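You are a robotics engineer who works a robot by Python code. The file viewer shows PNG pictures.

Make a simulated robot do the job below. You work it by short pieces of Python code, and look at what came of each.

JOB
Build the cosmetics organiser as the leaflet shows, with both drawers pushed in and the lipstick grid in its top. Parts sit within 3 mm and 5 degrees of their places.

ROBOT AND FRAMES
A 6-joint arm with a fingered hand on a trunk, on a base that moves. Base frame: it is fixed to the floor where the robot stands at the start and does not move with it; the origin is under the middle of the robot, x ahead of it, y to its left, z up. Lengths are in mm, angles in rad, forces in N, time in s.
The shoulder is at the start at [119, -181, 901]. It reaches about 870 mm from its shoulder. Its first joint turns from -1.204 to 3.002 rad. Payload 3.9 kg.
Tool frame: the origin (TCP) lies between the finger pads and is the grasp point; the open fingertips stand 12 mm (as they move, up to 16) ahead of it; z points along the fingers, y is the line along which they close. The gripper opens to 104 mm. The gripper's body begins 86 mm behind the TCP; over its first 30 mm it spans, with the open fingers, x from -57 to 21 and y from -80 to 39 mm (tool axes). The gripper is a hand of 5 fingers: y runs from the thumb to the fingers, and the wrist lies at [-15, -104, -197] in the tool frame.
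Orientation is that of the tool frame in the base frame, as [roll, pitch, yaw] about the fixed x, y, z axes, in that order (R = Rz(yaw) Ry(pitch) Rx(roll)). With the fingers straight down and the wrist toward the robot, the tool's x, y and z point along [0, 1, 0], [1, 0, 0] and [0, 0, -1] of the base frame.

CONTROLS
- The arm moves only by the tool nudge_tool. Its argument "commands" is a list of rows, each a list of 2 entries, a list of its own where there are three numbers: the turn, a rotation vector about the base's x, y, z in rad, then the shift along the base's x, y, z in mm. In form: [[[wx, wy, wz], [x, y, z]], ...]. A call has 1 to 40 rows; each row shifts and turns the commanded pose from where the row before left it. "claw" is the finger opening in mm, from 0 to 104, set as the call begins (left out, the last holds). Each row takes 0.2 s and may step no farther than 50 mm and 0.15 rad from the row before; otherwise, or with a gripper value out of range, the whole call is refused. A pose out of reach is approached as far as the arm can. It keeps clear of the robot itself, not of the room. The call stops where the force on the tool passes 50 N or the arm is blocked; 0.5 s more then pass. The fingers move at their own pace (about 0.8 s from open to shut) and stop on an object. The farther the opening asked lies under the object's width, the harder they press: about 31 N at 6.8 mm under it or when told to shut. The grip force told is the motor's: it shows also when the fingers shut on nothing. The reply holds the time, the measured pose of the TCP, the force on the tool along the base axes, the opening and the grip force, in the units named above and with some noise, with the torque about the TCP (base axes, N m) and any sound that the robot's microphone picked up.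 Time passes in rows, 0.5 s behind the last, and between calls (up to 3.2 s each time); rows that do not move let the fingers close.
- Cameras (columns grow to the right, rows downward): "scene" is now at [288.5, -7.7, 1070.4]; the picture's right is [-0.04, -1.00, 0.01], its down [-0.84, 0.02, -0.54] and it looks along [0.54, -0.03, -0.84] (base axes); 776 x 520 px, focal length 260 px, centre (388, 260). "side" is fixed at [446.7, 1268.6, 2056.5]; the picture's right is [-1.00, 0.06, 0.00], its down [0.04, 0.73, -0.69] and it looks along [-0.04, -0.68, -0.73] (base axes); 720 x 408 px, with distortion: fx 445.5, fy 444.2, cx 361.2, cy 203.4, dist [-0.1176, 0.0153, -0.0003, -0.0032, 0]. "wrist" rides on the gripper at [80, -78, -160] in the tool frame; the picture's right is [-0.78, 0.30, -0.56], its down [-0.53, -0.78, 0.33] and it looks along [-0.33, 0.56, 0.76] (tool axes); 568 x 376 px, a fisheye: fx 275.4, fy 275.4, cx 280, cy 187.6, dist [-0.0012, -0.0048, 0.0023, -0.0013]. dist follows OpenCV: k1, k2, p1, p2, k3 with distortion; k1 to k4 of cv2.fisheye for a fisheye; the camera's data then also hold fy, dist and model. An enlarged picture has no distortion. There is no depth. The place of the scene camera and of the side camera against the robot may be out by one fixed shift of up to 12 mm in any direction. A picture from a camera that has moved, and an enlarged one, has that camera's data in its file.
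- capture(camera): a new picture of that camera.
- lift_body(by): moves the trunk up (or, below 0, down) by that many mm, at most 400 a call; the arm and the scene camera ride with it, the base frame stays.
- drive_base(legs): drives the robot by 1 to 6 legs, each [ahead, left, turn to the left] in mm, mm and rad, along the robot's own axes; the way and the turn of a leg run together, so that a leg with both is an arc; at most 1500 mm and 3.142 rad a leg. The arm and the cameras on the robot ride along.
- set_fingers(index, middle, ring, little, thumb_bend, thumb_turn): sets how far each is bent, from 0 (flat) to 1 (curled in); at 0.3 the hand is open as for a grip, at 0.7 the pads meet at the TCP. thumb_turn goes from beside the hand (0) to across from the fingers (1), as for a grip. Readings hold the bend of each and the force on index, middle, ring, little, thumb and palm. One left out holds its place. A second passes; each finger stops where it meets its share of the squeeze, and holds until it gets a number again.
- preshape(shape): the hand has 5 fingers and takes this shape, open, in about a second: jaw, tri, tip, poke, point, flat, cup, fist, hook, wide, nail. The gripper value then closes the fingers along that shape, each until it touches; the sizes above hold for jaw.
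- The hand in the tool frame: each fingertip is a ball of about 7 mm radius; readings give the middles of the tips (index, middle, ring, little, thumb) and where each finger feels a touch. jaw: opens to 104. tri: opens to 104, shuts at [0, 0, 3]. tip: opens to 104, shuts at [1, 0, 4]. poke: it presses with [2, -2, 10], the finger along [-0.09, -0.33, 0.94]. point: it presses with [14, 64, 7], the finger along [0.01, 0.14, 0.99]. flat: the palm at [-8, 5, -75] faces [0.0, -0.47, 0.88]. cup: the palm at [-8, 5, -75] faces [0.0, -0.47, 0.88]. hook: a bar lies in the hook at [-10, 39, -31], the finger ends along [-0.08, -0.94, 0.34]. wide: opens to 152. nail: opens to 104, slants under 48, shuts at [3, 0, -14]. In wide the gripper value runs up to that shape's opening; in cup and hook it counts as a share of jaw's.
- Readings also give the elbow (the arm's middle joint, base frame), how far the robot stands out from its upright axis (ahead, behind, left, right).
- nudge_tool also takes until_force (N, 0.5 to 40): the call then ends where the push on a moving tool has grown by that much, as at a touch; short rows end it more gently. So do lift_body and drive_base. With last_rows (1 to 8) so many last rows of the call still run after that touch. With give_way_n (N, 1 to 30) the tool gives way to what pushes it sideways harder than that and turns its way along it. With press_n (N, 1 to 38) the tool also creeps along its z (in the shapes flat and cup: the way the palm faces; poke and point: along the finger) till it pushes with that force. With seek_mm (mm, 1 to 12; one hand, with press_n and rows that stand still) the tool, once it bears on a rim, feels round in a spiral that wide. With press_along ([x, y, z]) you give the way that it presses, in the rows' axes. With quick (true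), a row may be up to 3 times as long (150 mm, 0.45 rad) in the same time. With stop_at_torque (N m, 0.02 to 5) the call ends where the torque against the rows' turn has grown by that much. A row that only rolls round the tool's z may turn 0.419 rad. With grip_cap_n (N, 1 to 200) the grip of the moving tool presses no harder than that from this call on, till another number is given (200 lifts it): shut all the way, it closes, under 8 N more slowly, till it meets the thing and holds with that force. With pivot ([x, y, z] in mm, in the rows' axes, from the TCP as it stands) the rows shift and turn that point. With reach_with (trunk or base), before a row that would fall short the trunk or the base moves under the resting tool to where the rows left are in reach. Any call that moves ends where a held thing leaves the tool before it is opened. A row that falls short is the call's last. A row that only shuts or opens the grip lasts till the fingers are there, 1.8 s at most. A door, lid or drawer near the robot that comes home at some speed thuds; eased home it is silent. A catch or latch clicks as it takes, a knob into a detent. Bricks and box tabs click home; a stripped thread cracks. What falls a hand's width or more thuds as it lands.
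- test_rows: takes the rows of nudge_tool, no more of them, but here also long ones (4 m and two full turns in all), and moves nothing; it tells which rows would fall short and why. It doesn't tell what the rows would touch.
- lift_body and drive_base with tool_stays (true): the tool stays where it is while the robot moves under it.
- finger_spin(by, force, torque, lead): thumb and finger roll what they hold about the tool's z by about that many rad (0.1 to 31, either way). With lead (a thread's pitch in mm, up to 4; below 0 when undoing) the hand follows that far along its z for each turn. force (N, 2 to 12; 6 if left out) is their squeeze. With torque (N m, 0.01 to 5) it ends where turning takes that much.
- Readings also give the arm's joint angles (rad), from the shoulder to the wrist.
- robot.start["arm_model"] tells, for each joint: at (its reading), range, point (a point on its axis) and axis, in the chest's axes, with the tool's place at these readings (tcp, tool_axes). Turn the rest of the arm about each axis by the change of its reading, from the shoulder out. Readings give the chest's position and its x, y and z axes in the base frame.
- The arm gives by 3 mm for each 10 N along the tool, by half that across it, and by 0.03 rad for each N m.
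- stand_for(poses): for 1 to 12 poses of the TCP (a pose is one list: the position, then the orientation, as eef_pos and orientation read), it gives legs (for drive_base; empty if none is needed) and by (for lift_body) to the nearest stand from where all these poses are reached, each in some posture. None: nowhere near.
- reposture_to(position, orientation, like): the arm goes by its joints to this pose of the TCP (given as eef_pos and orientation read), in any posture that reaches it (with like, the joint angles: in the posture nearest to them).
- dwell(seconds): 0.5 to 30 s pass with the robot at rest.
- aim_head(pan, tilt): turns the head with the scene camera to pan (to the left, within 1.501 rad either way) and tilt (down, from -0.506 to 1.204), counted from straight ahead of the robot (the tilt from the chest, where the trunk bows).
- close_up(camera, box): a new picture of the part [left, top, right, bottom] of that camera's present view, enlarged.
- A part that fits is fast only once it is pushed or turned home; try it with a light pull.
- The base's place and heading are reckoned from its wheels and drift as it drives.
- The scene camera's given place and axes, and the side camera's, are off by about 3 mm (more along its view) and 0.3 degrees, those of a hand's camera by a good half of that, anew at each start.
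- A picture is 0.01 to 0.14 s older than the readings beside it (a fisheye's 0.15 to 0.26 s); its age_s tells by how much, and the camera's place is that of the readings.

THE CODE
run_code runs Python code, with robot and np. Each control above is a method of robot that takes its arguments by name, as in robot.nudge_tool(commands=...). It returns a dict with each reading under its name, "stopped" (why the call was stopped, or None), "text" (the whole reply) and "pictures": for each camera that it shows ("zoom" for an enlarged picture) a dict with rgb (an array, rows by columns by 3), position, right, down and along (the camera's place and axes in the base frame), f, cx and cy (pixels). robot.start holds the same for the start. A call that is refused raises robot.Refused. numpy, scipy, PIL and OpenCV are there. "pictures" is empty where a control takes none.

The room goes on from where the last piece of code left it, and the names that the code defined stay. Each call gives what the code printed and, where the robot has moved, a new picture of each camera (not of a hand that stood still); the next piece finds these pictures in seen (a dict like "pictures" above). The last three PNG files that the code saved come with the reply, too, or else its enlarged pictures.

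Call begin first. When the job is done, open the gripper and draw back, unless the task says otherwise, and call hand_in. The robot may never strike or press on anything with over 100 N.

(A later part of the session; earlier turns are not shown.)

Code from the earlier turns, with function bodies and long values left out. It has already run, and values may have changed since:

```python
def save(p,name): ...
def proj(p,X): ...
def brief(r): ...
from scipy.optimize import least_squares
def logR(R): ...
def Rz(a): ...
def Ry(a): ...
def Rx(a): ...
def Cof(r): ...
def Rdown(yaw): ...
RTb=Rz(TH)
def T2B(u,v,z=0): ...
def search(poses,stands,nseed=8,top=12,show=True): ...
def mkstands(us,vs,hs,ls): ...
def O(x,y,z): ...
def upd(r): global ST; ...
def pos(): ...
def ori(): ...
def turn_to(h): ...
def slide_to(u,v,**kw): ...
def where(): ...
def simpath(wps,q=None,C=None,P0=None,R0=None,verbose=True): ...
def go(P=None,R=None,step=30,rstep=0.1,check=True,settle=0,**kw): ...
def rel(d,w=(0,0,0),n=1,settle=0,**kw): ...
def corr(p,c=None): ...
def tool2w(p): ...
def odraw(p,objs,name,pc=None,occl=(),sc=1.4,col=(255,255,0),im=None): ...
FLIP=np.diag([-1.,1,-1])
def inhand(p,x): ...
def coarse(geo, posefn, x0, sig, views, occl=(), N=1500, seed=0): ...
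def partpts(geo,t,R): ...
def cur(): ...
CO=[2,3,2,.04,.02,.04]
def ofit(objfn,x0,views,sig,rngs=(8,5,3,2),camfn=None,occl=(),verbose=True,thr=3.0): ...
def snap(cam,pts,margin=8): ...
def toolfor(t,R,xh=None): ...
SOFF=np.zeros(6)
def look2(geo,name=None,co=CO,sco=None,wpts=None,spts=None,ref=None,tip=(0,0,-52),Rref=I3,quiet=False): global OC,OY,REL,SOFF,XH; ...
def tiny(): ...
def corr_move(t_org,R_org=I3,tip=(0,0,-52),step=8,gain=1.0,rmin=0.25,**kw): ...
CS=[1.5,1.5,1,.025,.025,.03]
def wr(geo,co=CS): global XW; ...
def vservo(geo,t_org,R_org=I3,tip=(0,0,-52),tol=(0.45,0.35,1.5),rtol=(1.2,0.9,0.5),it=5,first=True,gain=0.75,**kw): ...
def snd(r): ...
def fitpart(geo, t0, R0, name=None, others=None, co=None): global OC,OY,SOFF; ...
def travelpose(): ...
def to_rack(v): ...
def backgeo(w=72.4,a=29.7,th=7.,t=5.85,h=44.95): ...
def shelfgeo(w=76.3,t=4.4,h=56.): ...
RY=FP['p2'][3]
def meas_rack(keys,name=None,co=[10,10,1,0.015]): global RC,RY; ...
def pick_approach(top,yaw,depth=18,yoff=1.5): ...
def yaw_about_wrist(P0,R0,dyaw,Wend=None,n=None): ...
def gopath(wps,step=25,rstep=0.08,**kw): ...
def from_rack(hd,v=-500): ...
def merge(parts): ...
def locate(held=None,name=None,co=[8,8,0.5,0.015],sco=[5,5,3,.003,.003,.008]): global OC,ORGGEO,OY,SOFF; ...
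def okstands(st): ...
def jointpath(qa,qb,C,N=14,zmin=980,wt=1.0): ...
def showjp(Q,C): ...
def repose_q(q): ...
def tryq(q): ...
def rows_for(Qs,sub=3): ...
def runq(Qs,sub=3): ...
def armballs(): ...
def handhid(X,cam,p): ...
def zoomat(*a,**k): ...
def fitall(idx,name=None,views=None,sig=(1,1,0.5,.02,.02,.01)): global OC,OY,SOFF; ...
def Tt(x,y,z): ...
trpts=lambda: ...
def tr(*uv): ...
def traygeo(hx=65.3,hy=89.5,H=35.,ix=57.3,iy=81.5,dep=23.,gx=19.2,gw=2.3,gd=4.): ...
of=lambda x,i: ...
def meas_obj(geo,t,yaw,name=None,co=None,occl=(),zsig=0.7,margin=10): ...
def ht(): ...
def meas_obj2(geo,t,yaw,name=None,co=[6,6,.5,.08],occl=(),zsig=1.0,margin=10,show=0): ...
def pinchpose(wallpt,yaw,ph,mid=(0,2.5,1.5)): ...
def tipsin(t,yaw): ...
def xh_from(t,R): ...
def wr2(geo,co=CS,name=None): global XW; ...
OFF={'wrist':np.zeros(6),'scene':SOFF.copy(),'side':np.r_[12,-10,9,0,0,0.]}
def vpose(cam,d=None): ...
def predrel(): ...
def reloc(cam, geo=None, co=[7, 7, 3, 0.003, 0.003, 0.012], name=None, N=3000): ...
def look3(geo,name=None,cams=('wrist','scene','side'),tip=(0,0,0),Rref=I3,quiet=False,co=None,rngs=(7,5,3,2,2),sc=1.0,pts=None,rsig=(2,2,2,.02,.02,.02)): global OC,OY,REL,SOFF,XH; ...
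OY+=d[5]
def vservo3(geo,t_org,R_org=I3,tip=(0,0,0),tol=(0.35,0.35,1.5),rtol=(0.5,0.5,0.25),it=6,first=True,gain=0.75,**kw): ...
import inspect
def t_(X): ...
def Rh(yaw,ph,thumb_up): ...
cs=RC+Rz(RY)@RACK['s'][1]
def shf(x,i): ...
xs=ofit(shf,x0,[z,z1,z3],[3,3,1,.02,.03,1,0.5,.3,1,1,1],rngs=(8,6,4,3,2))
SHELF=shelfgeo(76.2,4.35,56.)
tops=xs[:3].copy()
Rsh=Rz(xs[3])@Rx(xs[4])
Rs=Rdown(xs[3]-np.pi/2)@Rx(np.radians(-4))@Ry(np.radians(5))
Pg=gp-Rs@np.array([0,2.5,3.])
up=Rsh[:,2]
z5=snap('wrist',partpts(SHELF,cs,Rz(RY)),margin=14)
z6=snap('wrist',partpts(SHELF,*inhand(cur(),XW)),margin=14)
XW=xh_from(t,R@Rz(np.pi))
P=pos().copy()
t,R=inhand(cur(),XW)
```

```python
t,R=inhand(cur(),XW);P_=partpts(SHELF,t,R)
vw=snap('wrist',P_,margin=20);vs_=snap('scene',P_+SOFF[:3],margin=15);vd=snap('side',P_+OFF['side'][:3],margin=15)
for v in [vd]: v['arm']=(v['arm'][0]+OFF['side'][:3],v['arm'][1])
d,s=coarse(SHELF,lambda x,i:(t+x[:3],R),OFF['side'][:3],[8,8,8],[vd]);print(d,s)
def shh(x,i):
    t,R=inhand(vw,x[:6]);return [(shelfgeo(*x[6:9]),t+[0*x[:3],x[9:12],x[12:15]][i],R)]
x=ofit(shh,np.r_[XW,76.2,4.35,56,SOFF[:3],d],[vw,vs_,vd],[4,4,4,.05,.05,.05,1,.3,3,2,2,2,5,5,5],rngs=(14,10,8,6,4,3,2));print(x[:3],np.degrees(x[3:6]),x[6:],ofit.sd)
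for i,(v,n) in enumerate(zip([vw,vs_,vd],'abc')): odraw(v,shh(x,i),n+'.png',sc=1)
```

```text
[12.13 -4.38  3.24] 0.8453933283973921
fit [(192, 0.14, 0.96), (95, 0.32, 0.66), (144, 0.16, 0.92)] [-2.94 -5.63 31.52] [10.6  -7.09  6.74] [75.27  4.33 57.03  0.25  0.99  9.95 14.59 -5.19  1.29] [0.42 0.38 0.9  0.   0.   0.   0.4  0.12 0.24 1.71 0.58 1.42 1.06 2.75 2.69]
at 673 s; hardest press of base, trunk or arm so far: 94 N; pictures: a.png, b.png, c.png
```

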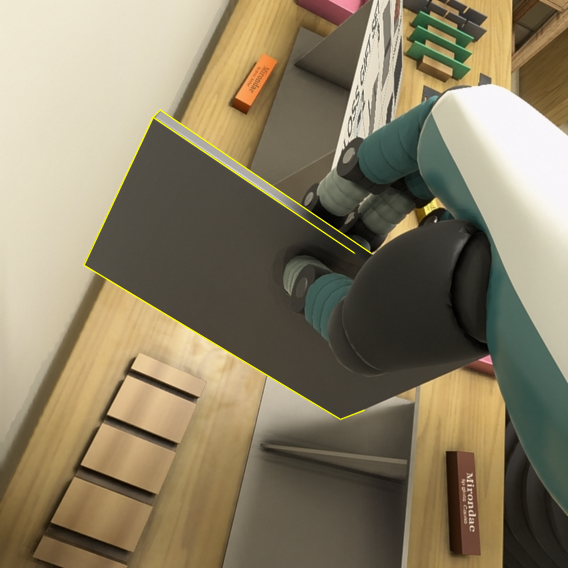

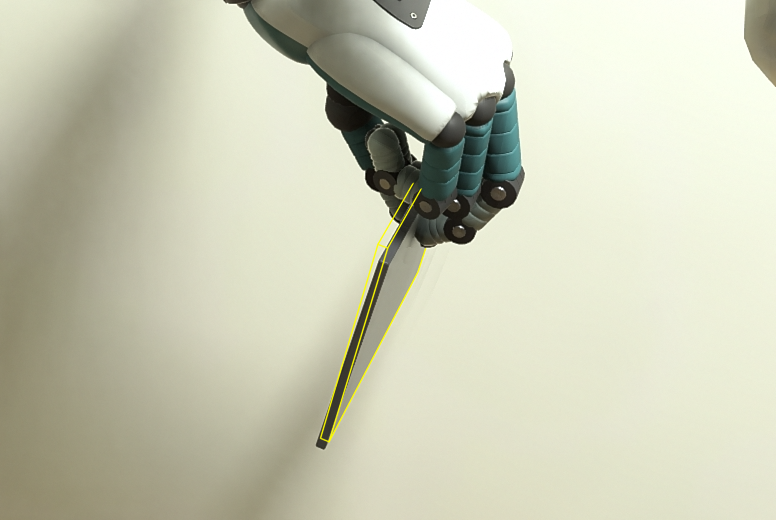

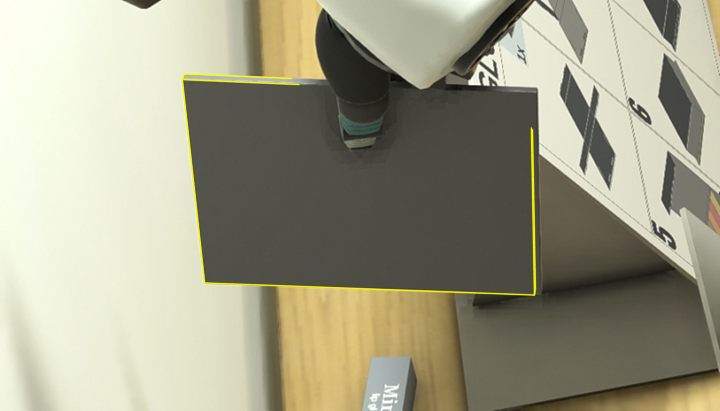

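```python
obs=[(0,(-1,-1,1),(153,120)),(0,(-1,-1,-1),(85,264)),(0,(1,-1,-1),(341,419)),(2,(-1,-1,1),(183,80)),(2,(-1,-1,-1),(205,282)),(2,(1,-1,-1),(535,295)),(2,(1,-1,1),(537,94)),(1,(1,-1,-1),(317,446)),(1,(1,-1,1),(379,261)),(1,(1,1,-1),(325,449))]
V=[vw,vs_,vd];x0=x.copy();x0[9:12]=SOFF[:3]
def rr(x):
    r=[]
    for i,c,uv in obs:
        g,t,R=shh(x,i)[0];r+=list(proj(corr(V[i]),t+R@(np.array(c)*[x[6],x[7]/2,x[8]]))[0]-uv)
    return np.r_[r,(x[7]-4.35)*10,(x[9:12]-SOFF[:3])/1.5,(x[12:15]-x0[12:15])/10]
x=least_squares(rr,x0).x;print(x[:3],np.degrees(x[3:6]),x[6:],np.round(rr(x),1))
x=ofit(shh,x,V,[2,2,2,.03,.03,.03,1,.3,1,2,2,2,5,5,5],rngs=(4,3,2,2));print(x[:3],np.degrees(x[3:6]),x[6:],ofit.sd)
for i,(v,n) in enumerate(zip(V,'abc')): odraw(v,shh(x,i),n+'.png',sc=1)
```

```text
[-4.64 -3.47 36.6 ] [12.08 -7.03  6.83] [76.31  4.34 55.72  0.08  2.9  10.03 14.61 -5.56  3.62] [ 1.1 -0.3 -1.   0.6 -0.7 -0.5  0.5 -0.1 -1.  -0.1  2.8 -0.9 -2.1  1.  -0.2 -0.2 -0.3 -0.2  0.3  0.4 -0.1  0.3 -0.8 -0.   0.  -0.   0.2]
fit [(181, 0.11, 0.96), (143, 0.12, 0.94), (145, 0.17, 0.99)] [-4.2  -3.22 36.36] [12.4  -7.28  6.93] [76.43  4.62 55.93 -0.2   3.42  9.55 14.31 -5.23  3.77] [0.37 0.31 0.76 0.   0.   0.   0.36 0.1  0.2  1.67 0.54 1.31 0.98 2.54 2.5 ]
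at 673 s; hardest press of base, trunk or arm so far: 94 N; pictures: a.png, b.png, c.png
```

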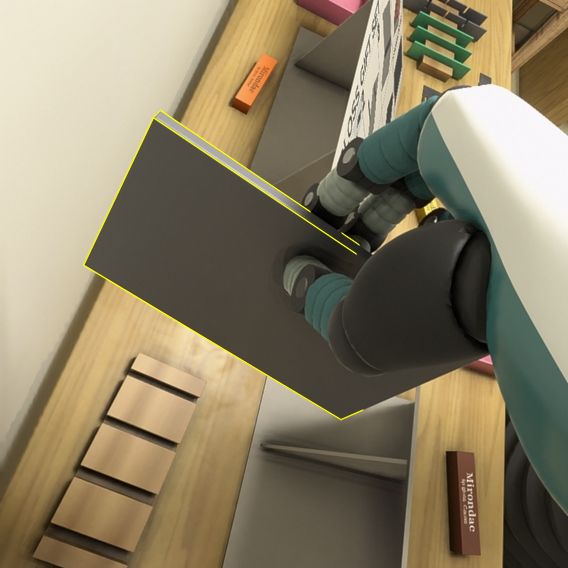

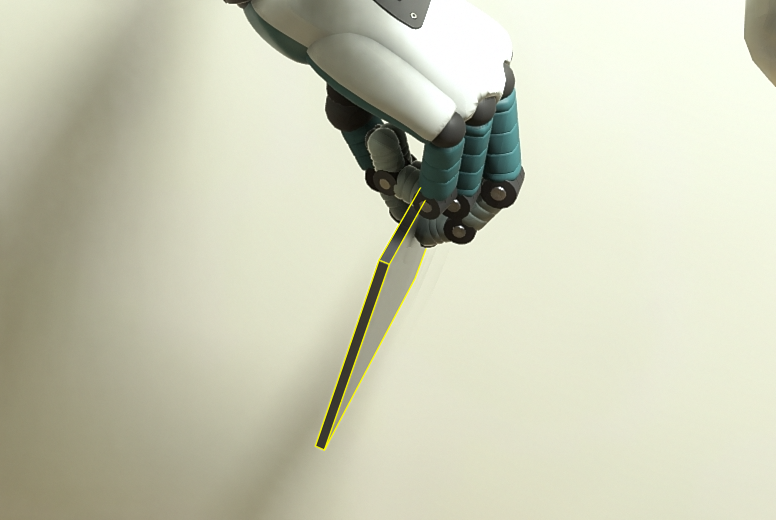

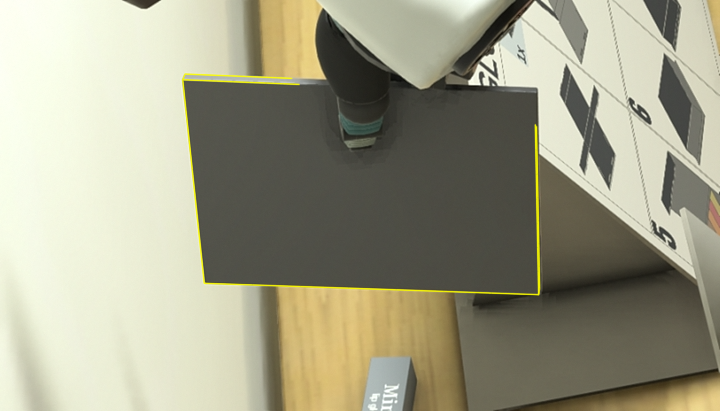

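```python
SHELF=shelfgeo(76.35,4.6,55.9);XW=x[:6].copy();XH=XW.copy()
slide_to(-220,320);slide_to(-220,-400);where()
wr(SHELF)
# target: shelf part frame in organiser frame: part z (towards gripped edge) = -X, part y (finger side) = -Z
RSH=np.stack([np.cross([0,0,-1.],[-1.,0,0]),[0,0,-1.],[-1.,0,0]],1);print(RSH)
def shpose(xback,dz=0,dy=0): return O(xback-55.9,dy,44.95+dz),Rz(OY)@RSH
Pi,Ri=toolfor(*shpose(-65));print(Pi,Ri.round(2))
st=okstands(mkstands(np.arange(-200,21,40),np.arange(-600,-250,50),range(0,61,10),[200,260,330]))
o=search([toolfor(*shpose(-70)),toolfor(*shpose(-20)),toolfor(*shpose(25)),toolfor(*shpose(-90,60))],st,top=12)
```

```text
robot uv [-222.9  -392.25] hd 71.4 lift 332.0 q [-0.5   2.31  1.09 -1.29  1.74 -0.69] tcp uv [ 484.5  -349.34 1197.  ] elbow uv [ 225.23 -459.49 1454.7 ]
680.7 [-4.   -3.62 35.65] [12.06 -7.07  7.04] [(186, 0.21, 0.92)] [ 8.7  5.6 14.2]
[[ 0.  0. -1.]
 [ 1.  0.  0.]
 [ 0. -1.  0.]]
[ 675.24 -595.98  846.37] [[ 0.43 -0.13  0.89]
 [-0.89 -0.21  0.4 ]
 [ 0.13 -0.97 -0.21]]
uv [ -40. -300.] hd 20 lift 330 clr 198 mar 0.68 sg 0.22 [ 0.06  0.85  1.17 -1.99  0.66 -0.61] [-0.08  1.06  1.37 -1.92  0.66 -0.4 ]
uv [ -80. -300.] hd 20 lift 260 clr 187 mar 0.60 sg 0.26 [ 0.2   0.93  1.24 -2.03  0.81 -0.49] [ 0.1   1.14  1.4  -1.91  0.81 -0.34]
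uv [  -0. -350.] hd 20 lift 330 clr 198 mar 0.52 sg 0.21 [-0.1   0.88  1.45 -2.2   0.65 -0.27] [-0.24  1.16  1.64 -2.14  0.62 -0.  ]
uv [-120. -300.] hd 20 lift 260 clr 192 mar 0.56 sg 0.19 [ 0.4   0.83  1.07 -2.1   0.86 -0.61] [ 0.33  0.98  1.25 -2.03  0.94 -0.47]
uv [ -80. -350.] hd 20 lift 330 clr 198 mar 0.52 sg 0.20 [ 0.23  0.71  1.14 -2.22  0.74 -0.54] [ 0.14  0.87  1.36 -2.18  0.83 -0.35]
uv [ -40. -350.] hd 20 lift 330 clr 198 mar 0.51 sg 0.24 [ 0.06  0.79  1.3  -2.2   0.71 -0.41] [-0.04  0.99  1.51 -2.14  0.75 -0.2 ]
uv [-120. -400.] hd 30 lift 330 clr 198 mar 0.51 sg 0.19 [ 0.14  0.81  1.17 -2.25  0.69 -0.3 ] [ 0.02  1.    1.39 -2.2   0.75 -0.09]
uv [ -40. -300.] hd 10 lift 330 clr 198 mar 0.54 sg 0.19 [ 0.33  0.61  1.06 -2.19  0.81 -0.77] [ 0.26  0.74  1.29 -2.16  0.92 -0.6 ]
uv [-200. -350.] hd 30 lift 200 clr 184 mar 0.51 sg 0.19 [ 0.46  1.    1.09 -2.08  0.92 -0.42] [ 0.39  1.16  1.23 -1.97  0.97 -0.3 ]
uv [ -40. -350.] hd 20 lift 260 clr 179 mar 0.50 sg 0.19 [ 0.04  1.    1.53 -2.16  0.79 -0.18] [-0.1   1.29  1.67 -2.01  0.72  0.02]
uv [ -80. -400.] hd 30 lift 330 clr 198 mar 0.49 sg 0.22 [-0.03  0.9   1.34 -2.27  0.65 -0.12] [-0.18  1.15  1.55 -2.21  0.66  0.14]
uv [-200. -450.] hd 40 lift 260 clr 198 mar 0.48 sg 0.22 [ 0.18  1.02  1.2  -2.21  0.77 -0.07] [ 0.02  1.26  1.38 -2.08  0.77  0.12]
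at 681 s; hardest press of base, trunk or arm so far: 94 N; pictures: scene, wrist, side, 1123_zoom.png
```

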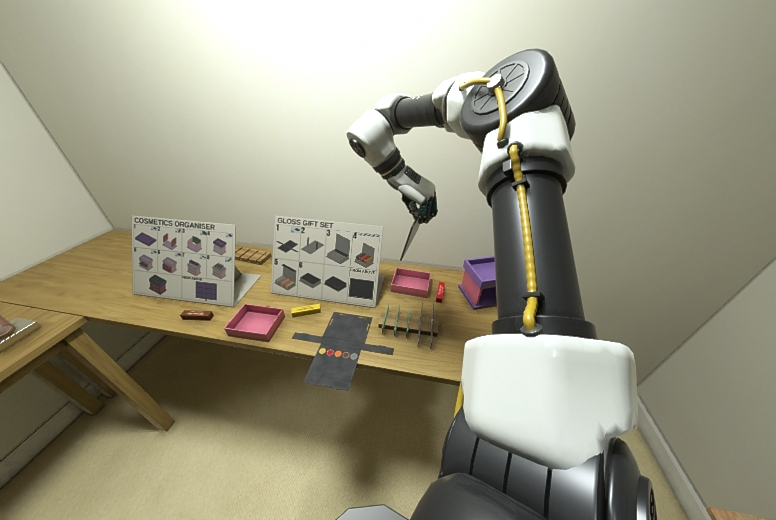

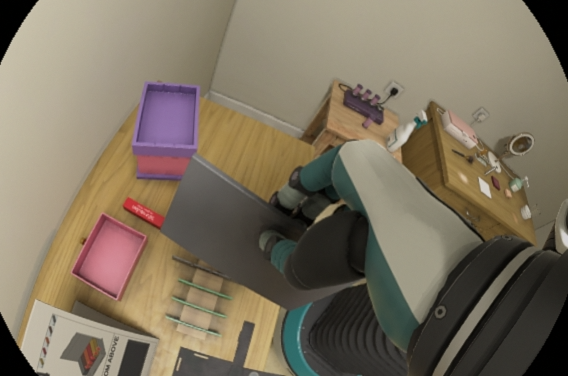

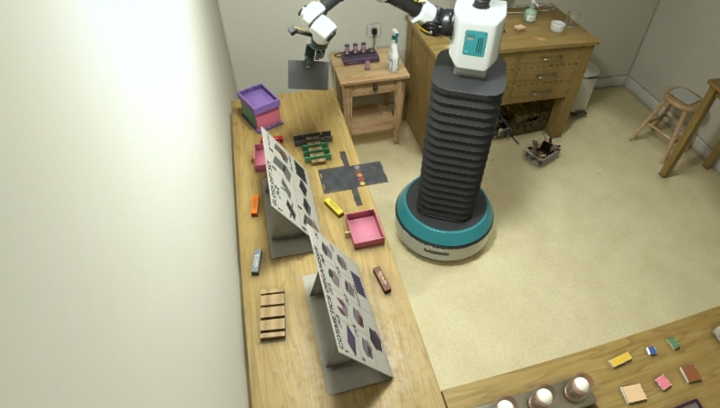

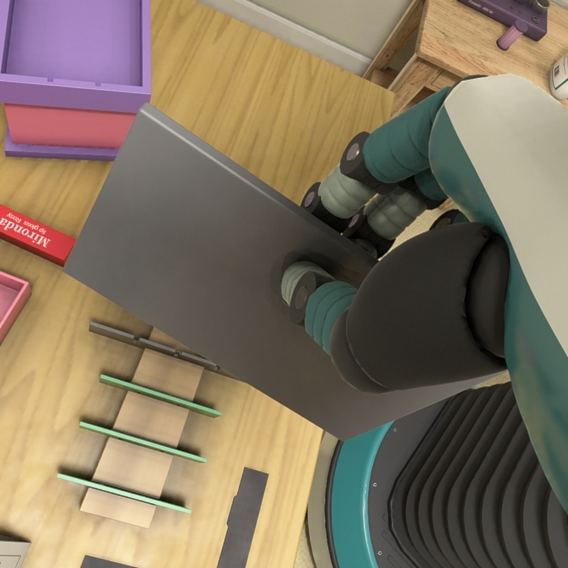

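```python
rel([0,0,0],n=1,grip_cap_n=26)
upd(robot.set_fingers(thumb_bend=0.86,index=0.8,middle=0.8,thumb_turn=1.0));upd(robot.dwell(seconds=0.5));ht()
wr(SHELF,co=CO)
turn_to(np.radians(35));where()
S=mkstands([-80],[-330],[20],[300])
o=search([toolfor(*shpose(-70)),toolfor(*shpose(25)),toolfor(*shpose(-110,130))],S,top=3,nseed=30)
qh=[a for a in o if a[1][0][4]<-1][0][1][-1]
Q=jointpath(ST['joint angles'],qh,Cof(ST),N=12,zmin=1020,wt=0.05);showjp(Q,Cof(ST));tiny()
```

```text
fingers gap 1.3 bend [0.68, 0.71, 0.95, 0.96, 0.69, 1.0] ff [9.7, 7.4, 0.0, 0.0, 16.9, 0.1] tips [[7.0, 11.1, 3.0], [-9.5, 6.8, 0.1], [-25.1, -6.9, -55.9], [-37.6, -8.0, -61.7], [1.8, -3.7, 1.6]]
   F [-0.06, 0.42, -0.92] M [-0.04, -0.05, 0.0] [[8.4, 6.1, 3.0], [-8.7, 3.5, -0.1], None, None, [-0.6, -0.3, 0.6]]
682.4 [-5.89 -1.65 33.71] [  3.67 -10.29  11.96] [(184, 0.11, 0.96)] [ 9.7  7.4 16.9]
robot uv [-223.43 -391.25] hd 34.7 lift 332.0 q [-0.5   2.31  1.09 -1.29  1.74 -0.69] tcp uv [ 368.95 -782.96 1197.  ] elbow uv [  95.19 -714.38 1453.4 ]
uv [ -80. -330.] hd 20 lift 300 clr 198 mar 0.53 sg 0.22 [ 0.22  0.79  1.19 -2.15  0.78 -0.51] [ 0.04  1.22  1.53 -1.93  0.84 -0.17]
0 [-0.5   2.31  1.09 -1.29  1.74 -0.69] [ 366. -781. 1199.] tilt 13 elb [  96. -718. 1451.] 496 0.30
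1 [-0.43  2.24  1.16 -1.32  1.65 -0.65] [ 371. -781. 1182.] tilt 16 elb [  83. -741. 1444.] 510 0.30
2 [-0.37  2.16  1.23 -1.35  1.56 -0.61] [ 377. -776. 1164.] tilt 20 elb [  72. -762. 1432.] 524 0.28
3 [-0.3   2.08  1.29 -1.38  1.47 -0.57] [ 384. -766. 1147.] tilt 25 elb [  62. -783. 1417.] 537 0.25
4 [-0.24  2.    1.35 -1.43  1.39 -0.53] [ 392. -753. 1130.] tilt 32 elb [  53. -801. 1396.] 549 0.22
5 [-0.19  1.91  1.4  -1.47  1.31 -0.49] [ 400. -738. 1113.] tilt 38 elb [  46. -816. 1372.] 534 0.17
6 [-0.14  1.81  1.44 -1.53  1.24 -0.45] [ 409. -722. 1098.] tilt 45 elb [  41. -828. 1345.] 514 0.13
7 [-0.1   1.71  1.47 -1.59  1.17 -0.4 ] [ 419. -705. 1082.] tilt 51 elb [  38. -836. 1316.] 491 0.07
8 [-0.06  1.62  1.5  -1.65  1.1  -0.36] [ 428. -687. 1067.] tilt 57 elb [  35. -841. 1285.] 468 0.02
9 [-0.03  1.52  1.52 -1.72  1.03 -0.31] [ 437. -670. 1053.] tilt 63 elb [  33. -842. 1253.] 443 0.04
10 [-0.01  1.42  1.53 -1.79  0.97 -0.27] [ 446. -653. 1039.] tilt 68 elb [  31. -839. 1222.] 417 0.10
11 [ 0.01  1.32  1.53 -1.86  0.9  -0.22] [ 454. -635. 1025.] tilt 74 elb [  30. -832. 1190.] 391 0.16
12 [ 0.04  1.22  1.53 -1.93  0.84 -0.17] [ 461. -617. 1013.] tilt 79 elb [  28. -822. 1160.] 365 0.22
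at 685 s; hardest press of base, trunk or arm so far: 94 N; pictures: scene, wrist, side, t.png
```

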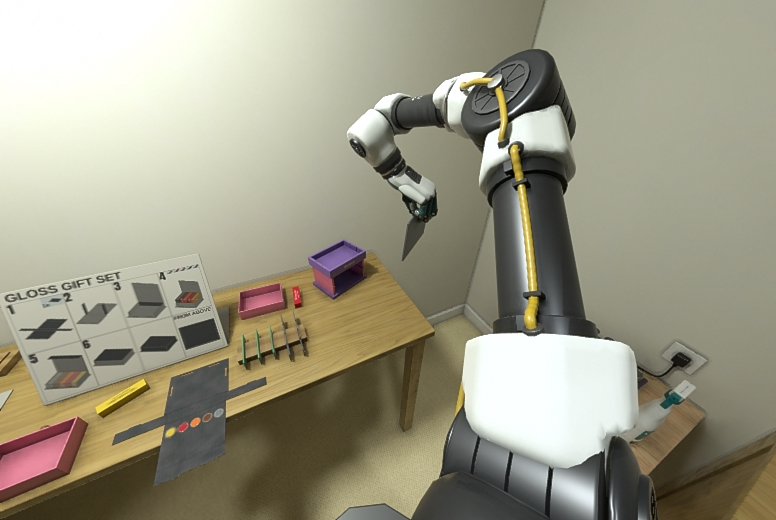

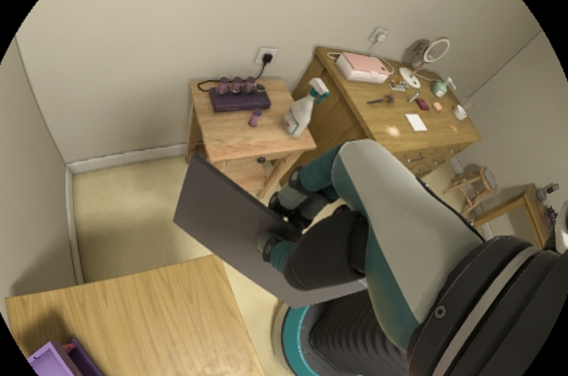

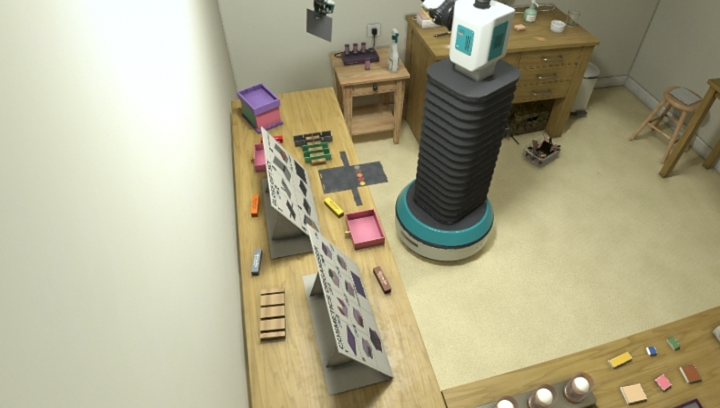

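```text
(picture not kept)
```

```python
XH=XW.copy()
turn_to(np.radians(50));where()
upd(robot.lift_body(by=-100));where()
t,R=inhand(cur(),XH)
Rt=ori()@Ry(np.radians(-8))@Rx(np.radians(-22))
P=T2B(450,-610,935)
print(simpath([(P,Rt)]))
print(RTb.T@Rt)
```

```text
robot uv [-220.82 -389.67] hd 50.2 lift 332.0 q [-0.5   2.31  1.09 -1.29  1.74 -0.69] tcp uv [ 450.89 -610.78 1196.2 ] elbow uv [ 170.86 -617.55 1453.2 ]
robot uv [-220.8  -389.58] hd 50.2 lift 232.0 q [-0.35  2.26  1.16 -1.36  1.77 -0.67] tcp uv [ 452.07 -609.26 1098.7 ] elbow uv [ 174.09 -629.19 1349.3 ]
sim ok mar 0.05 sg 0.24 clr 290 [-1.1   2.42  0.8  -1.11  1.73 -0.76]
(np.True_, array([-1.1 ,  2.42,  0.  ,  0.8 , -1.11,  1.73, -0.76]))
[[ 0.89 -0.44 -0.09]
 [-0.44 -0.82 -0.36]
 [ 0.09  0.36 -0.93]]
at 688 s; hardest press of base, trunk or arm so far: 94 N; pictures: scene, wrist, side
```

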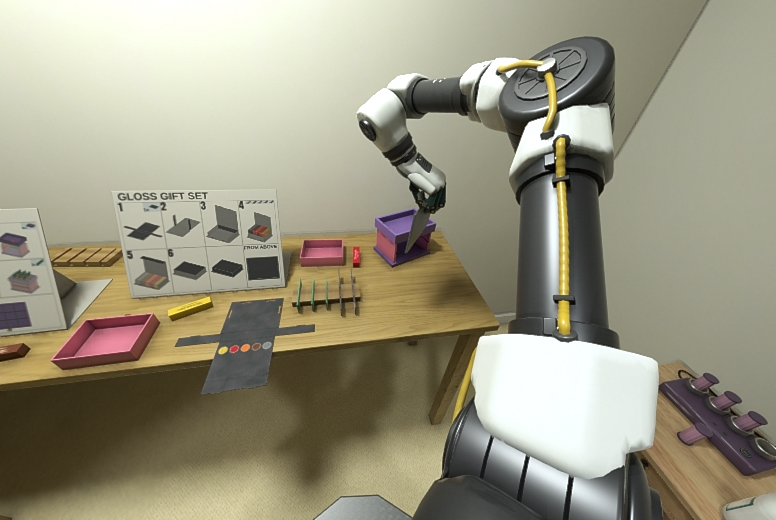

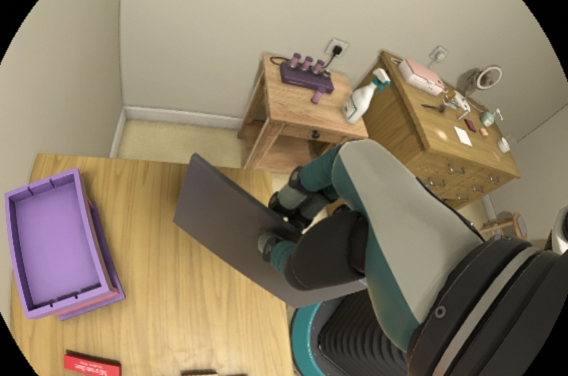

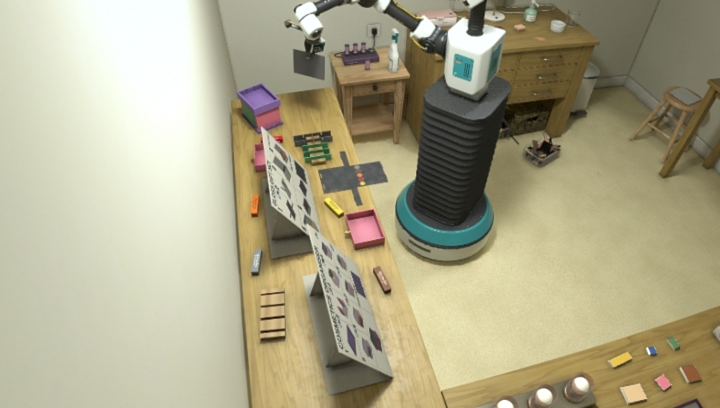

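```python
upd(robot.lift_body(by=-100));where()
go(T2B(460,-610,925),Rt,step=15,rstep=0.05,settle=2,until_force=6);where()
wr(SHELF,co=CO);ht()
rel([0,0,0.5],n=1,grip_cap_n=28)
upd(robot.set_fingers(thumb_bend=0.9));upd(robot.dwell(seconds=0.5));ht()
wr(SHELF,co=[2,3,2,.08,.02,.04])
z6=snap('wrist',partpts(SHELF,*inhand(cur(),XW)),margin=14);odraw(z6,[(SHELF,*inhand(z6,XW))],'a.png',sc=1.)
```

```text
robot uv [-220.8  -389.58] hd 50.2 lift 132.0 q [-0.07  2.17  1.27 -1.49  1.86 -0.64] tcp uv [ 450.53 -610.51  999.  ] elbow uv [ 184.48 -646.86 1237.2 ]
robot uv [-220.82 -389.67] hd 50.2 lift 132.0 q [-0.65  2.35  0.97 -1.31  1.87 -0.78] tcp uv [ 460.07 -608.84  923.4 ] elbow uv [ 244.87 -541.04 1195.7 ]
693.4 [-5.64 -1.83 34.05] [  4.18 -10.21  11.54] [(197, 0.1, 0.96)] [ 9.2  7.4 16.9]
fingers gap 1.2 bend [0.69, 0.71, 0.95, 0.96, 0.69, 1.0] ff [9.2, 7.4, 0.0, 0.0, 16.9, 0.1] tips [[7.0, 11.1, 3.0], [-9.5, 6.8, 0.1], [-25.1, -6.9, -55.9], [-37.6, -8.0, -61.7], [1.8, -3.7, 1.6]]
   F [0.39, 0.03, -0.73] M [0.01, -0.03, 0.01] [[8.1, 7.0, 1.7], [-9.2, 3.1, 0.4], None, None, [0.6, -0.2, 1.2]]
fingers gap 1.3 bend [0.69, 0.71, 0.95, 0.96, 0.69, 1.0] ff [9.2, 7.4, 0.0, 0.1, 17.0, 0.1] tips [[7.0, 11.1, 3.0], [-9.5, 6.8, 0.1], [-25.1, -6.9, -55.9], [-37.6, -8.0, -61.7], [2.3, -3.2, 0.8]]
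   F [-0.08, -0.16, -1.11] M [0.0, 0.01, 0.03] [[7.8, 5.9, 1.5], [-9.2, 2.6, 0.5], None, None, [1.1, 0.1, 0.9]]
695.6 [-5.81 -0.05 37.  ] [  3.82 -10.39  11.45] [(191, 0.11, 0.98)] [ 9.2  7.4 17. ]
at 696 s; hardest press of base, trunk or arm so far: 94 N; pictures: scene, wrist, side, a.png
```

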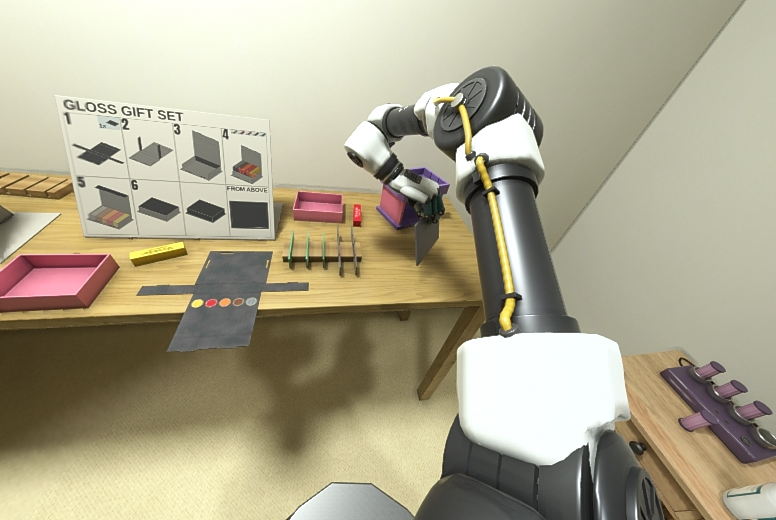

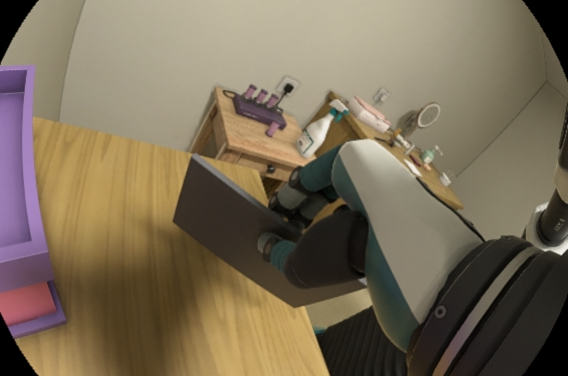

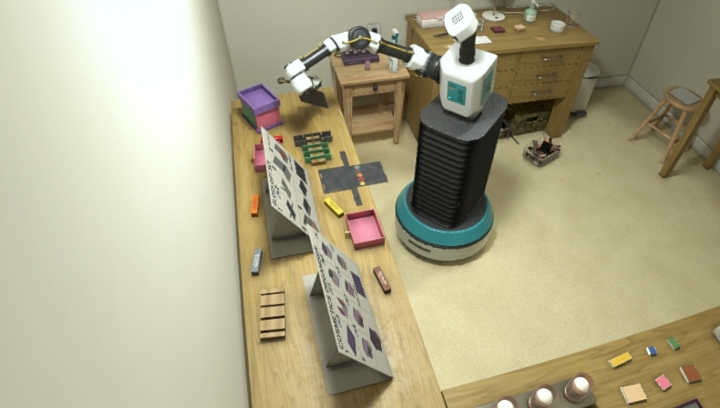

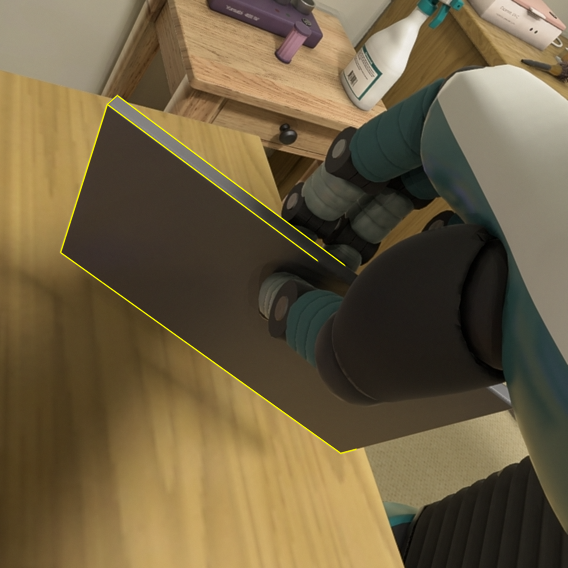

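```python
XH=XW.copy();XH[3]-=np.radians(1.5)
go(T2B(450,-610,1000),Rdown(RY-np.pi/2-np.radians(20))@Ry(np.radians(10)),step=15,rstep=0.05)
upd(robot.lift_body(by=300-132));where()
turn_to(np.radians(35))
S=mkstands([-80],[-330],[20],[300])
o=search([toolfor(*shpose(-70)),toolfor(*shpose(25)),toolfor(*shpose(-110,130))],S,top=3,nseed=30)
qh=[a for a in o if a[1][0][4]<-1][0][1][-1]
Q=jointpath(ST['joint angles'],qh,Cof(ST),N=12,zmin=1000,wt=0.02);showjp(Q,Cof(ST));tiny()
```

```text
robot uv [-220.82 -389.67] hd 50.2 lift 300.0 q [-0.49  2.3   1.05 -1.28  1.77 -0.75] tcp uv [ 451.21 -611.24 1166.9 ] elbow uv [ 175.37 -617.33 1417.8 ]
uv [ -80. -330.] hd 20 lift 300 clr 159 mar 0.63 sg 0.16 [ 0.13  0.76  1.2  -2.15  0.49 -0.53] [-0.11  1.27  1.61 -2.13  0.54  0.06]
0 [-0.49  2.31  1.05 -1.28  1.77 -0.75] [ 366. -777. 1172.] tilt 10 elb [ 101. -714. 1418.] 488 0.29
1 [-0.43  2.24  1.14 -1.32  1.66 -0.69] [ 375. -778. 1152.] tilt 14 elb [  91. -734. 1412.] 502 0.29
2 [-0.37  2.18  1.22 -1.37  1.56 -0.63] [ 384. -772. 1132.] tilt 19 elb [  81. -753. 1402.] 516 0.28
3 [-0.32  2.11  1.3  -1.42  1.45 -0.56] [ 394. -762. 1112.] tilt 25 elb [  72. -771. 1389.] 528 0.26
4 [-0.27  2.03  1.37 -1.47  1.34 -0.5 ] [ 405. -749. 1092.] tilt 32 elb [  65. -788. 1372.] 509 0.23
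5 [-0.23  1.95  1.44 -1.54  1.24 -0.43] [ 415. -733. 1074.] tilt 39 elb [  59. -803. 1350.] 487 0.19
6 [-0.2   1.86  1.49 -1.61  1.13 -0.36] [ 425. -715. 1056.] tilt 46 elb [  54. -816. 1325.] 463 0.14
7 [-0.17  1.77  1.53 -1.69  1.03 -0.29] [ 435. -696. 1040.] tilt 54 elb [  49. -826. 1298.] 438 0.09
8 [-0.15  1.67  1.56 -1.77  0.93 -0.22] [ 444. -678. 1026.] tilt 61 elb [  45. -833. 1268.] 412 0.03
9 [-0.13  1.58  1.58 -1.86  0.83 -0.15] [ 452. -660. 1013.] tilt 68 elb [  40. -837. 1238.] 384 0.03
10 [-0.12  1.48  1.6  -1.94  0.73 -0.08] [ 459. -643. 1003.] tilt 76 elb [  35. -838. 1207.] 358 0.09
11 [-0.1   1.39  1.61 -2.03  0.63 -0.01] [ 466. -625. 1000.] tilt 84 elb [  31. -835. 1177.] 334 0.14
12 [-0.11  1.27  1.61 -2.13  0.54  0.06] [ 461. -611.  969.] tilt 89 elb [  21. -830. 1139.] 294 0.17
at 702 s; hardest press of base, trunk or arm so far: 94 N; pictures: scene, wrist, side, t.png
```

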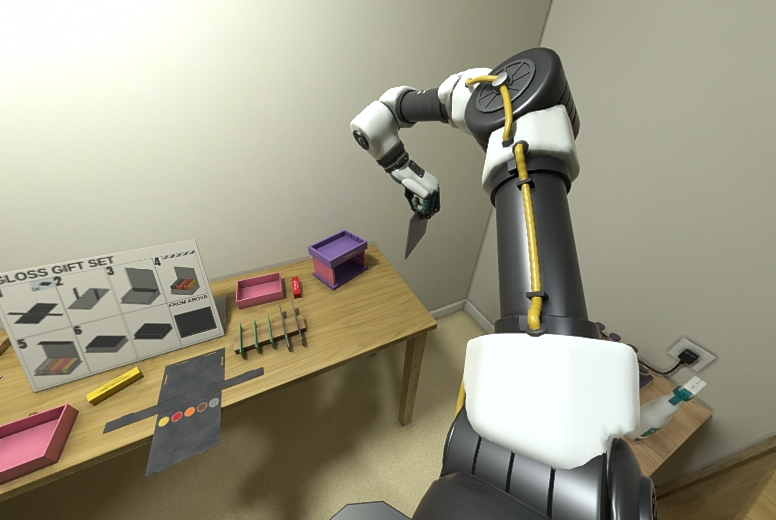

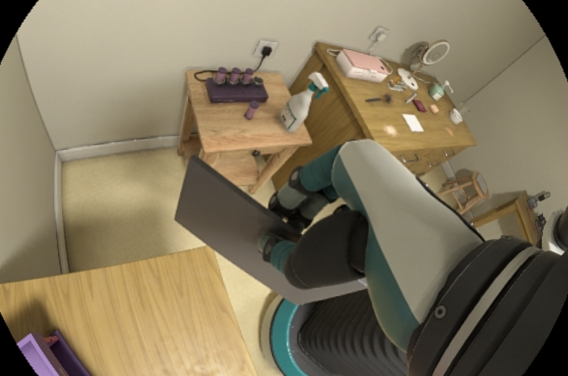

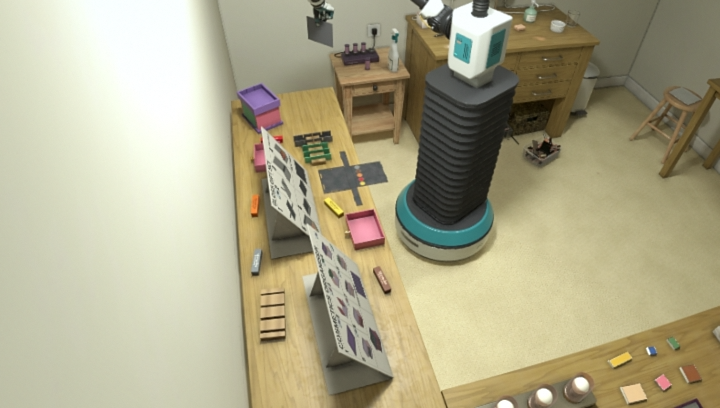

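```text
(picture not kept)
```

```python
turn_to(np.radians(42))
ok=runq(Q[1:],sub=4);where();ht()
upd(robot.aim_head(pan=-0.6,tilt=0.6))
wr(SHELF,co=CO);t,R=inhand(cur(),XW);print(np.degrees(logR((Rz(OY)@RSH).T@R)));tiny()
```

```text
None [-0.43  2.25  1.14 -1.32  1.66 -0.69] dq 0.00 16.6
None [-0.37  2.18  1.22 -1.36  1.56 -0.63] dq 0.00 16.2
None [-0.32  2.11  1.31 -1.42  1.45 -0.56] dq 0.01 16.2
None [-0.27  2.03  1.37 -1.47  1.34 -0.5 ] dq 0.00 16.3
None [-0.23  1.94  1.44 -1.55  1.24 -0.43] dq 0.01 16.3
None [-0.2   1.86  1.49 -1.61  1.13 -0.36] dq 0.00 16.9
None [-0.19  1.79  1.52 -1.67  1.01 -0.29] dq 0.02 16.2
None [-0.16  1.68  1.56 -1.76  0.92 -0.21] dq 0.01 16.7
None [-0.15  1.6   1.58 -1.83  0.81 -0.16] dq 0.03 16.9
None [-0.13  1.49  1.6  -1.93  0.71 -0.08] dq 0.02 16.5
None [-0.09  1.38  1.61 -2.05  0.64 -0.01] dq 0.01 16.0
None [-0.12  1.27  1.61 -2.13  0.54  0.07] dq 0.01 15.9
robot uv [-223.65 -391.31] hd 42.4 lift 300.0 q [-0.12  1.27  1.61 -2.13  0.54  0.07] tcp uv [ 484.19 -526.17  965.5 ] elbow uv [  73.04 -796.28 1141.1 ]
fingers gap 1.4 bend [0.69, 0.71, 0.95, 0.96, 0.69, 1.0] ff [8.5, 8.1, 0.0, 0.0, 15.8, 0.0] tips [[6.9, 10.6, 3.1], [-9.5, 6.8, 0.1], [-25.1, -6.9, -55.9], [-37.6, -8.0, -61.7], [1.4, -4.9, 0.8]]
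   F [0.4, -0.7, -1.3] M [0.02, 0.02, -0.04] [[8.1, 6.5, 3.3], [-7.8, 4.0, 1.5], None, None, [0.9, -0.4, 0.9]]
720.2 [-6.42  5.84 39.84] [ -3.02 -10.68   9.21] [(192, 0.14, 0.91)] [ 8.6  8.3 15.8]
[  5.44 -21.96   2.24]
at 720 s; hardest press of base, trunk or arm so far: 94 N; pictures: scene, wrist, side, t.png
```

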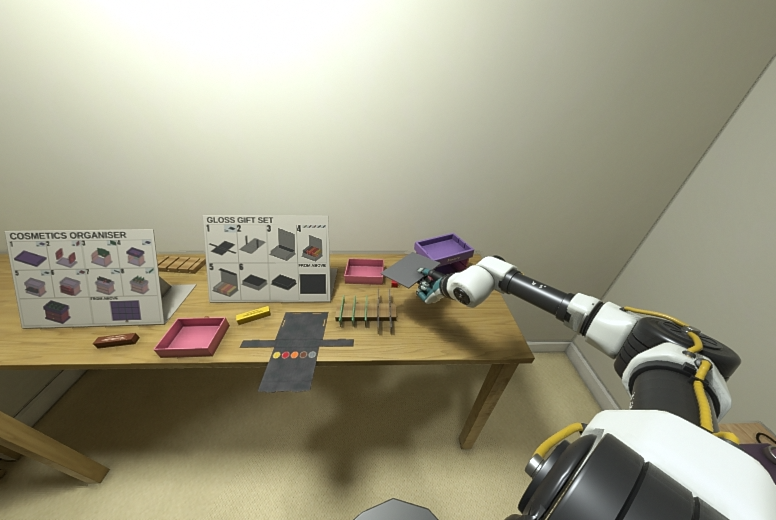

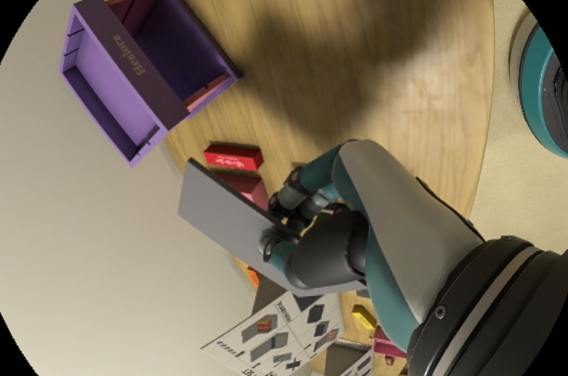

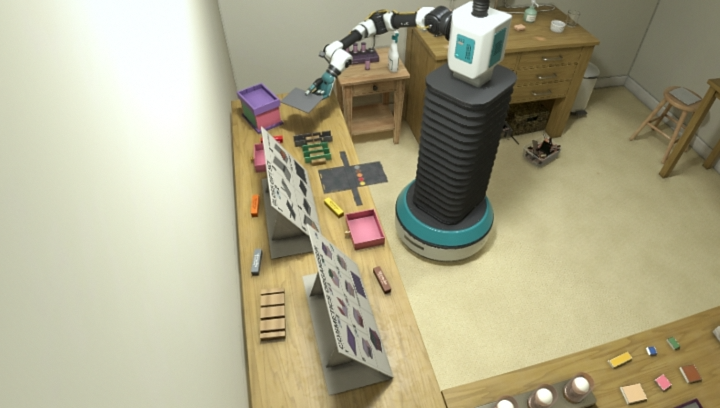

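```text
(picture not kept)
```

```python
upd(robot.dwell(seconds=3));wr(SHELF)
turn_to(np.radians(20));slide_to(-85,-335);where();print(ST['stopped'])
upd(robot.aim_head(pan=-0.45,tilt=0.65))
wr2(SHELF,co=CS);XH=XW.copy()
locate(held=SHELF,name='ab')
```

```text
723.2 [-6.55  7.91 44.41] [ -2.53 -10.88   9.39] [(181, 0.06, 0.98)] [ 8.6  8.3 15.8]
robot uv [ -83.08 -336.99] hd 20.1 lift 300.0 q [-0.12  1.27  1.61 -2.12  0.54  0.06] tcp uv [ 515.21 -727.42  966.2 ] elbow uv [  35.13 -818.94 1140.8 ]
None
727.8 ih [-6.33  5.59 38.99] [ -3.32 -10.54   8.97] world [ 669.05 -607.08  958.36] ypr [121.75   1.39 -83.97] [(207, 0.1, 0.91), (185, 0.4, 0.83)]
fit [(354, 0.33, 0.9)] coarse 0.80 org [ 796.34 -524.44  797.64] 31.46 delta [-12.6  -11.36   1.14]
fit [(739, 0.24, 0.93)] coarse 0.86 SOFF [-1.19  3.79 10.71] [ 0.29 -0.25  0.24]
at 728 s; hardest press of base, trunk or arm so far: 94 N; pictures: scene, wrist, side, a.png, b.png
```

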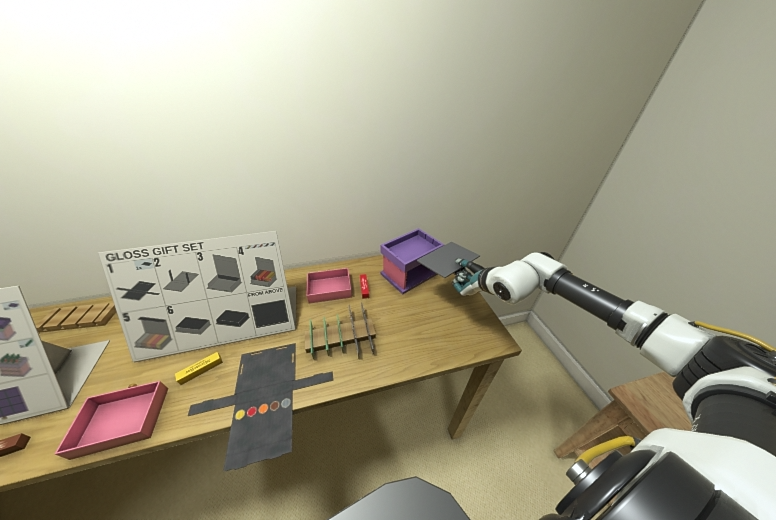

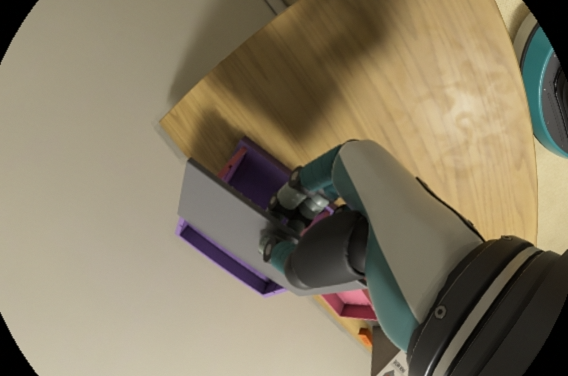

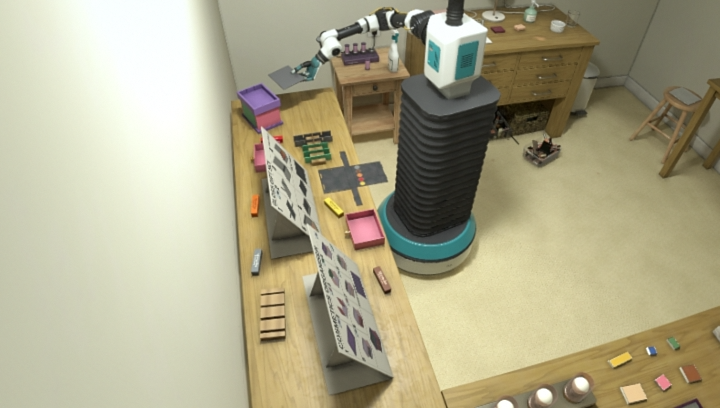

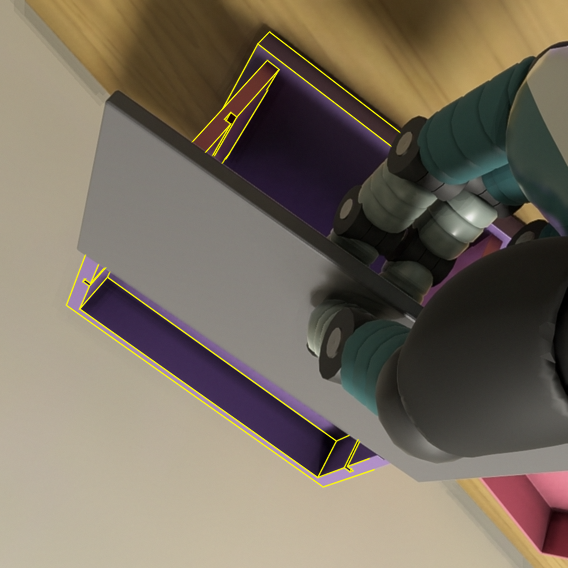

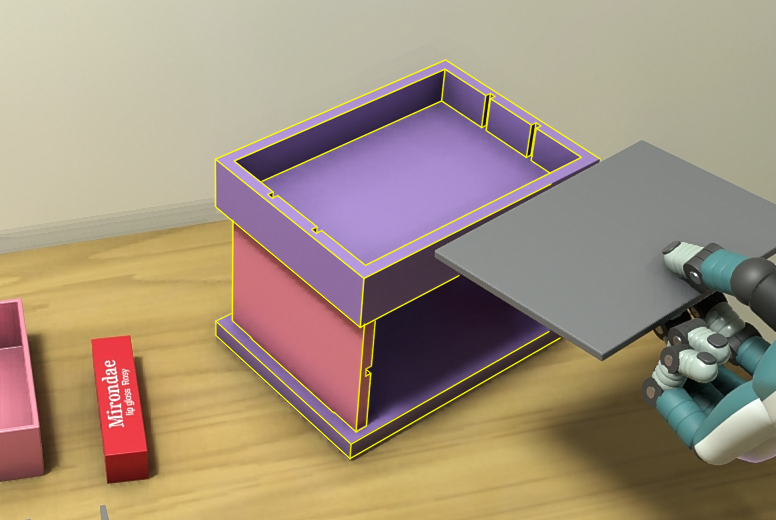

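```python
OFF['wrist']=np.zeros(6);OFF['scene']=SOFF.copy()
print(predrel()[0])
go(*toolfor(*shpose(-95,110)),step=15,rstep=0.04)
go(*toolfor(*shpose(-85,25)),step=12,rstep=0.04,until_force=4,settle=2);brief(ST)
reloc('side',None,name='c.png') if False else None
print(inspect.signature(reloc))
TIP=(0,0,-55.9)
tp,w=look3(SHELF,name='ab',cams=('wrist','scene'),tip=TIP,Rref=RSH,co=[2,2,2,.01,.01,.01])
z=snap('side',[pos()+[0,0,60],pos()-[0,0,90],tool2w([0,0,-130]),tool2w([0,0,100])],margin=10);save(z,'c.png')
```

```text
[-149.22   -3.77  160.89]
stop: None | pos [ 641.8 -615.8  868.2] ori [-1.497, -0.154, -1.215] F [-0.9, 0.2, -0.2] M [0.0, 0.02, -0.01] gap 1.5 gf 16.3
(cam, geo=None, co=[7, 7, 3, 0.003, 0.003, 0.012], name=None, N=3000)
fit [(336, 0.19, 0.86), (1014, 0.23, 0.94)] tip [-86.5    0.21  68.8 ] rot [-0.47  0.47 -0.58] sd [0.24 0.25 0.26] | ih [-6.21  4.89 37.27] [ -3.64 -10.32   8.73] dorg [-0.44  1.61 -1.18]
at 733 s; hardest press of base, trunk or arm so far: 94 N; pictures: scene, wrist, side, a.png, b.png, c.png
```

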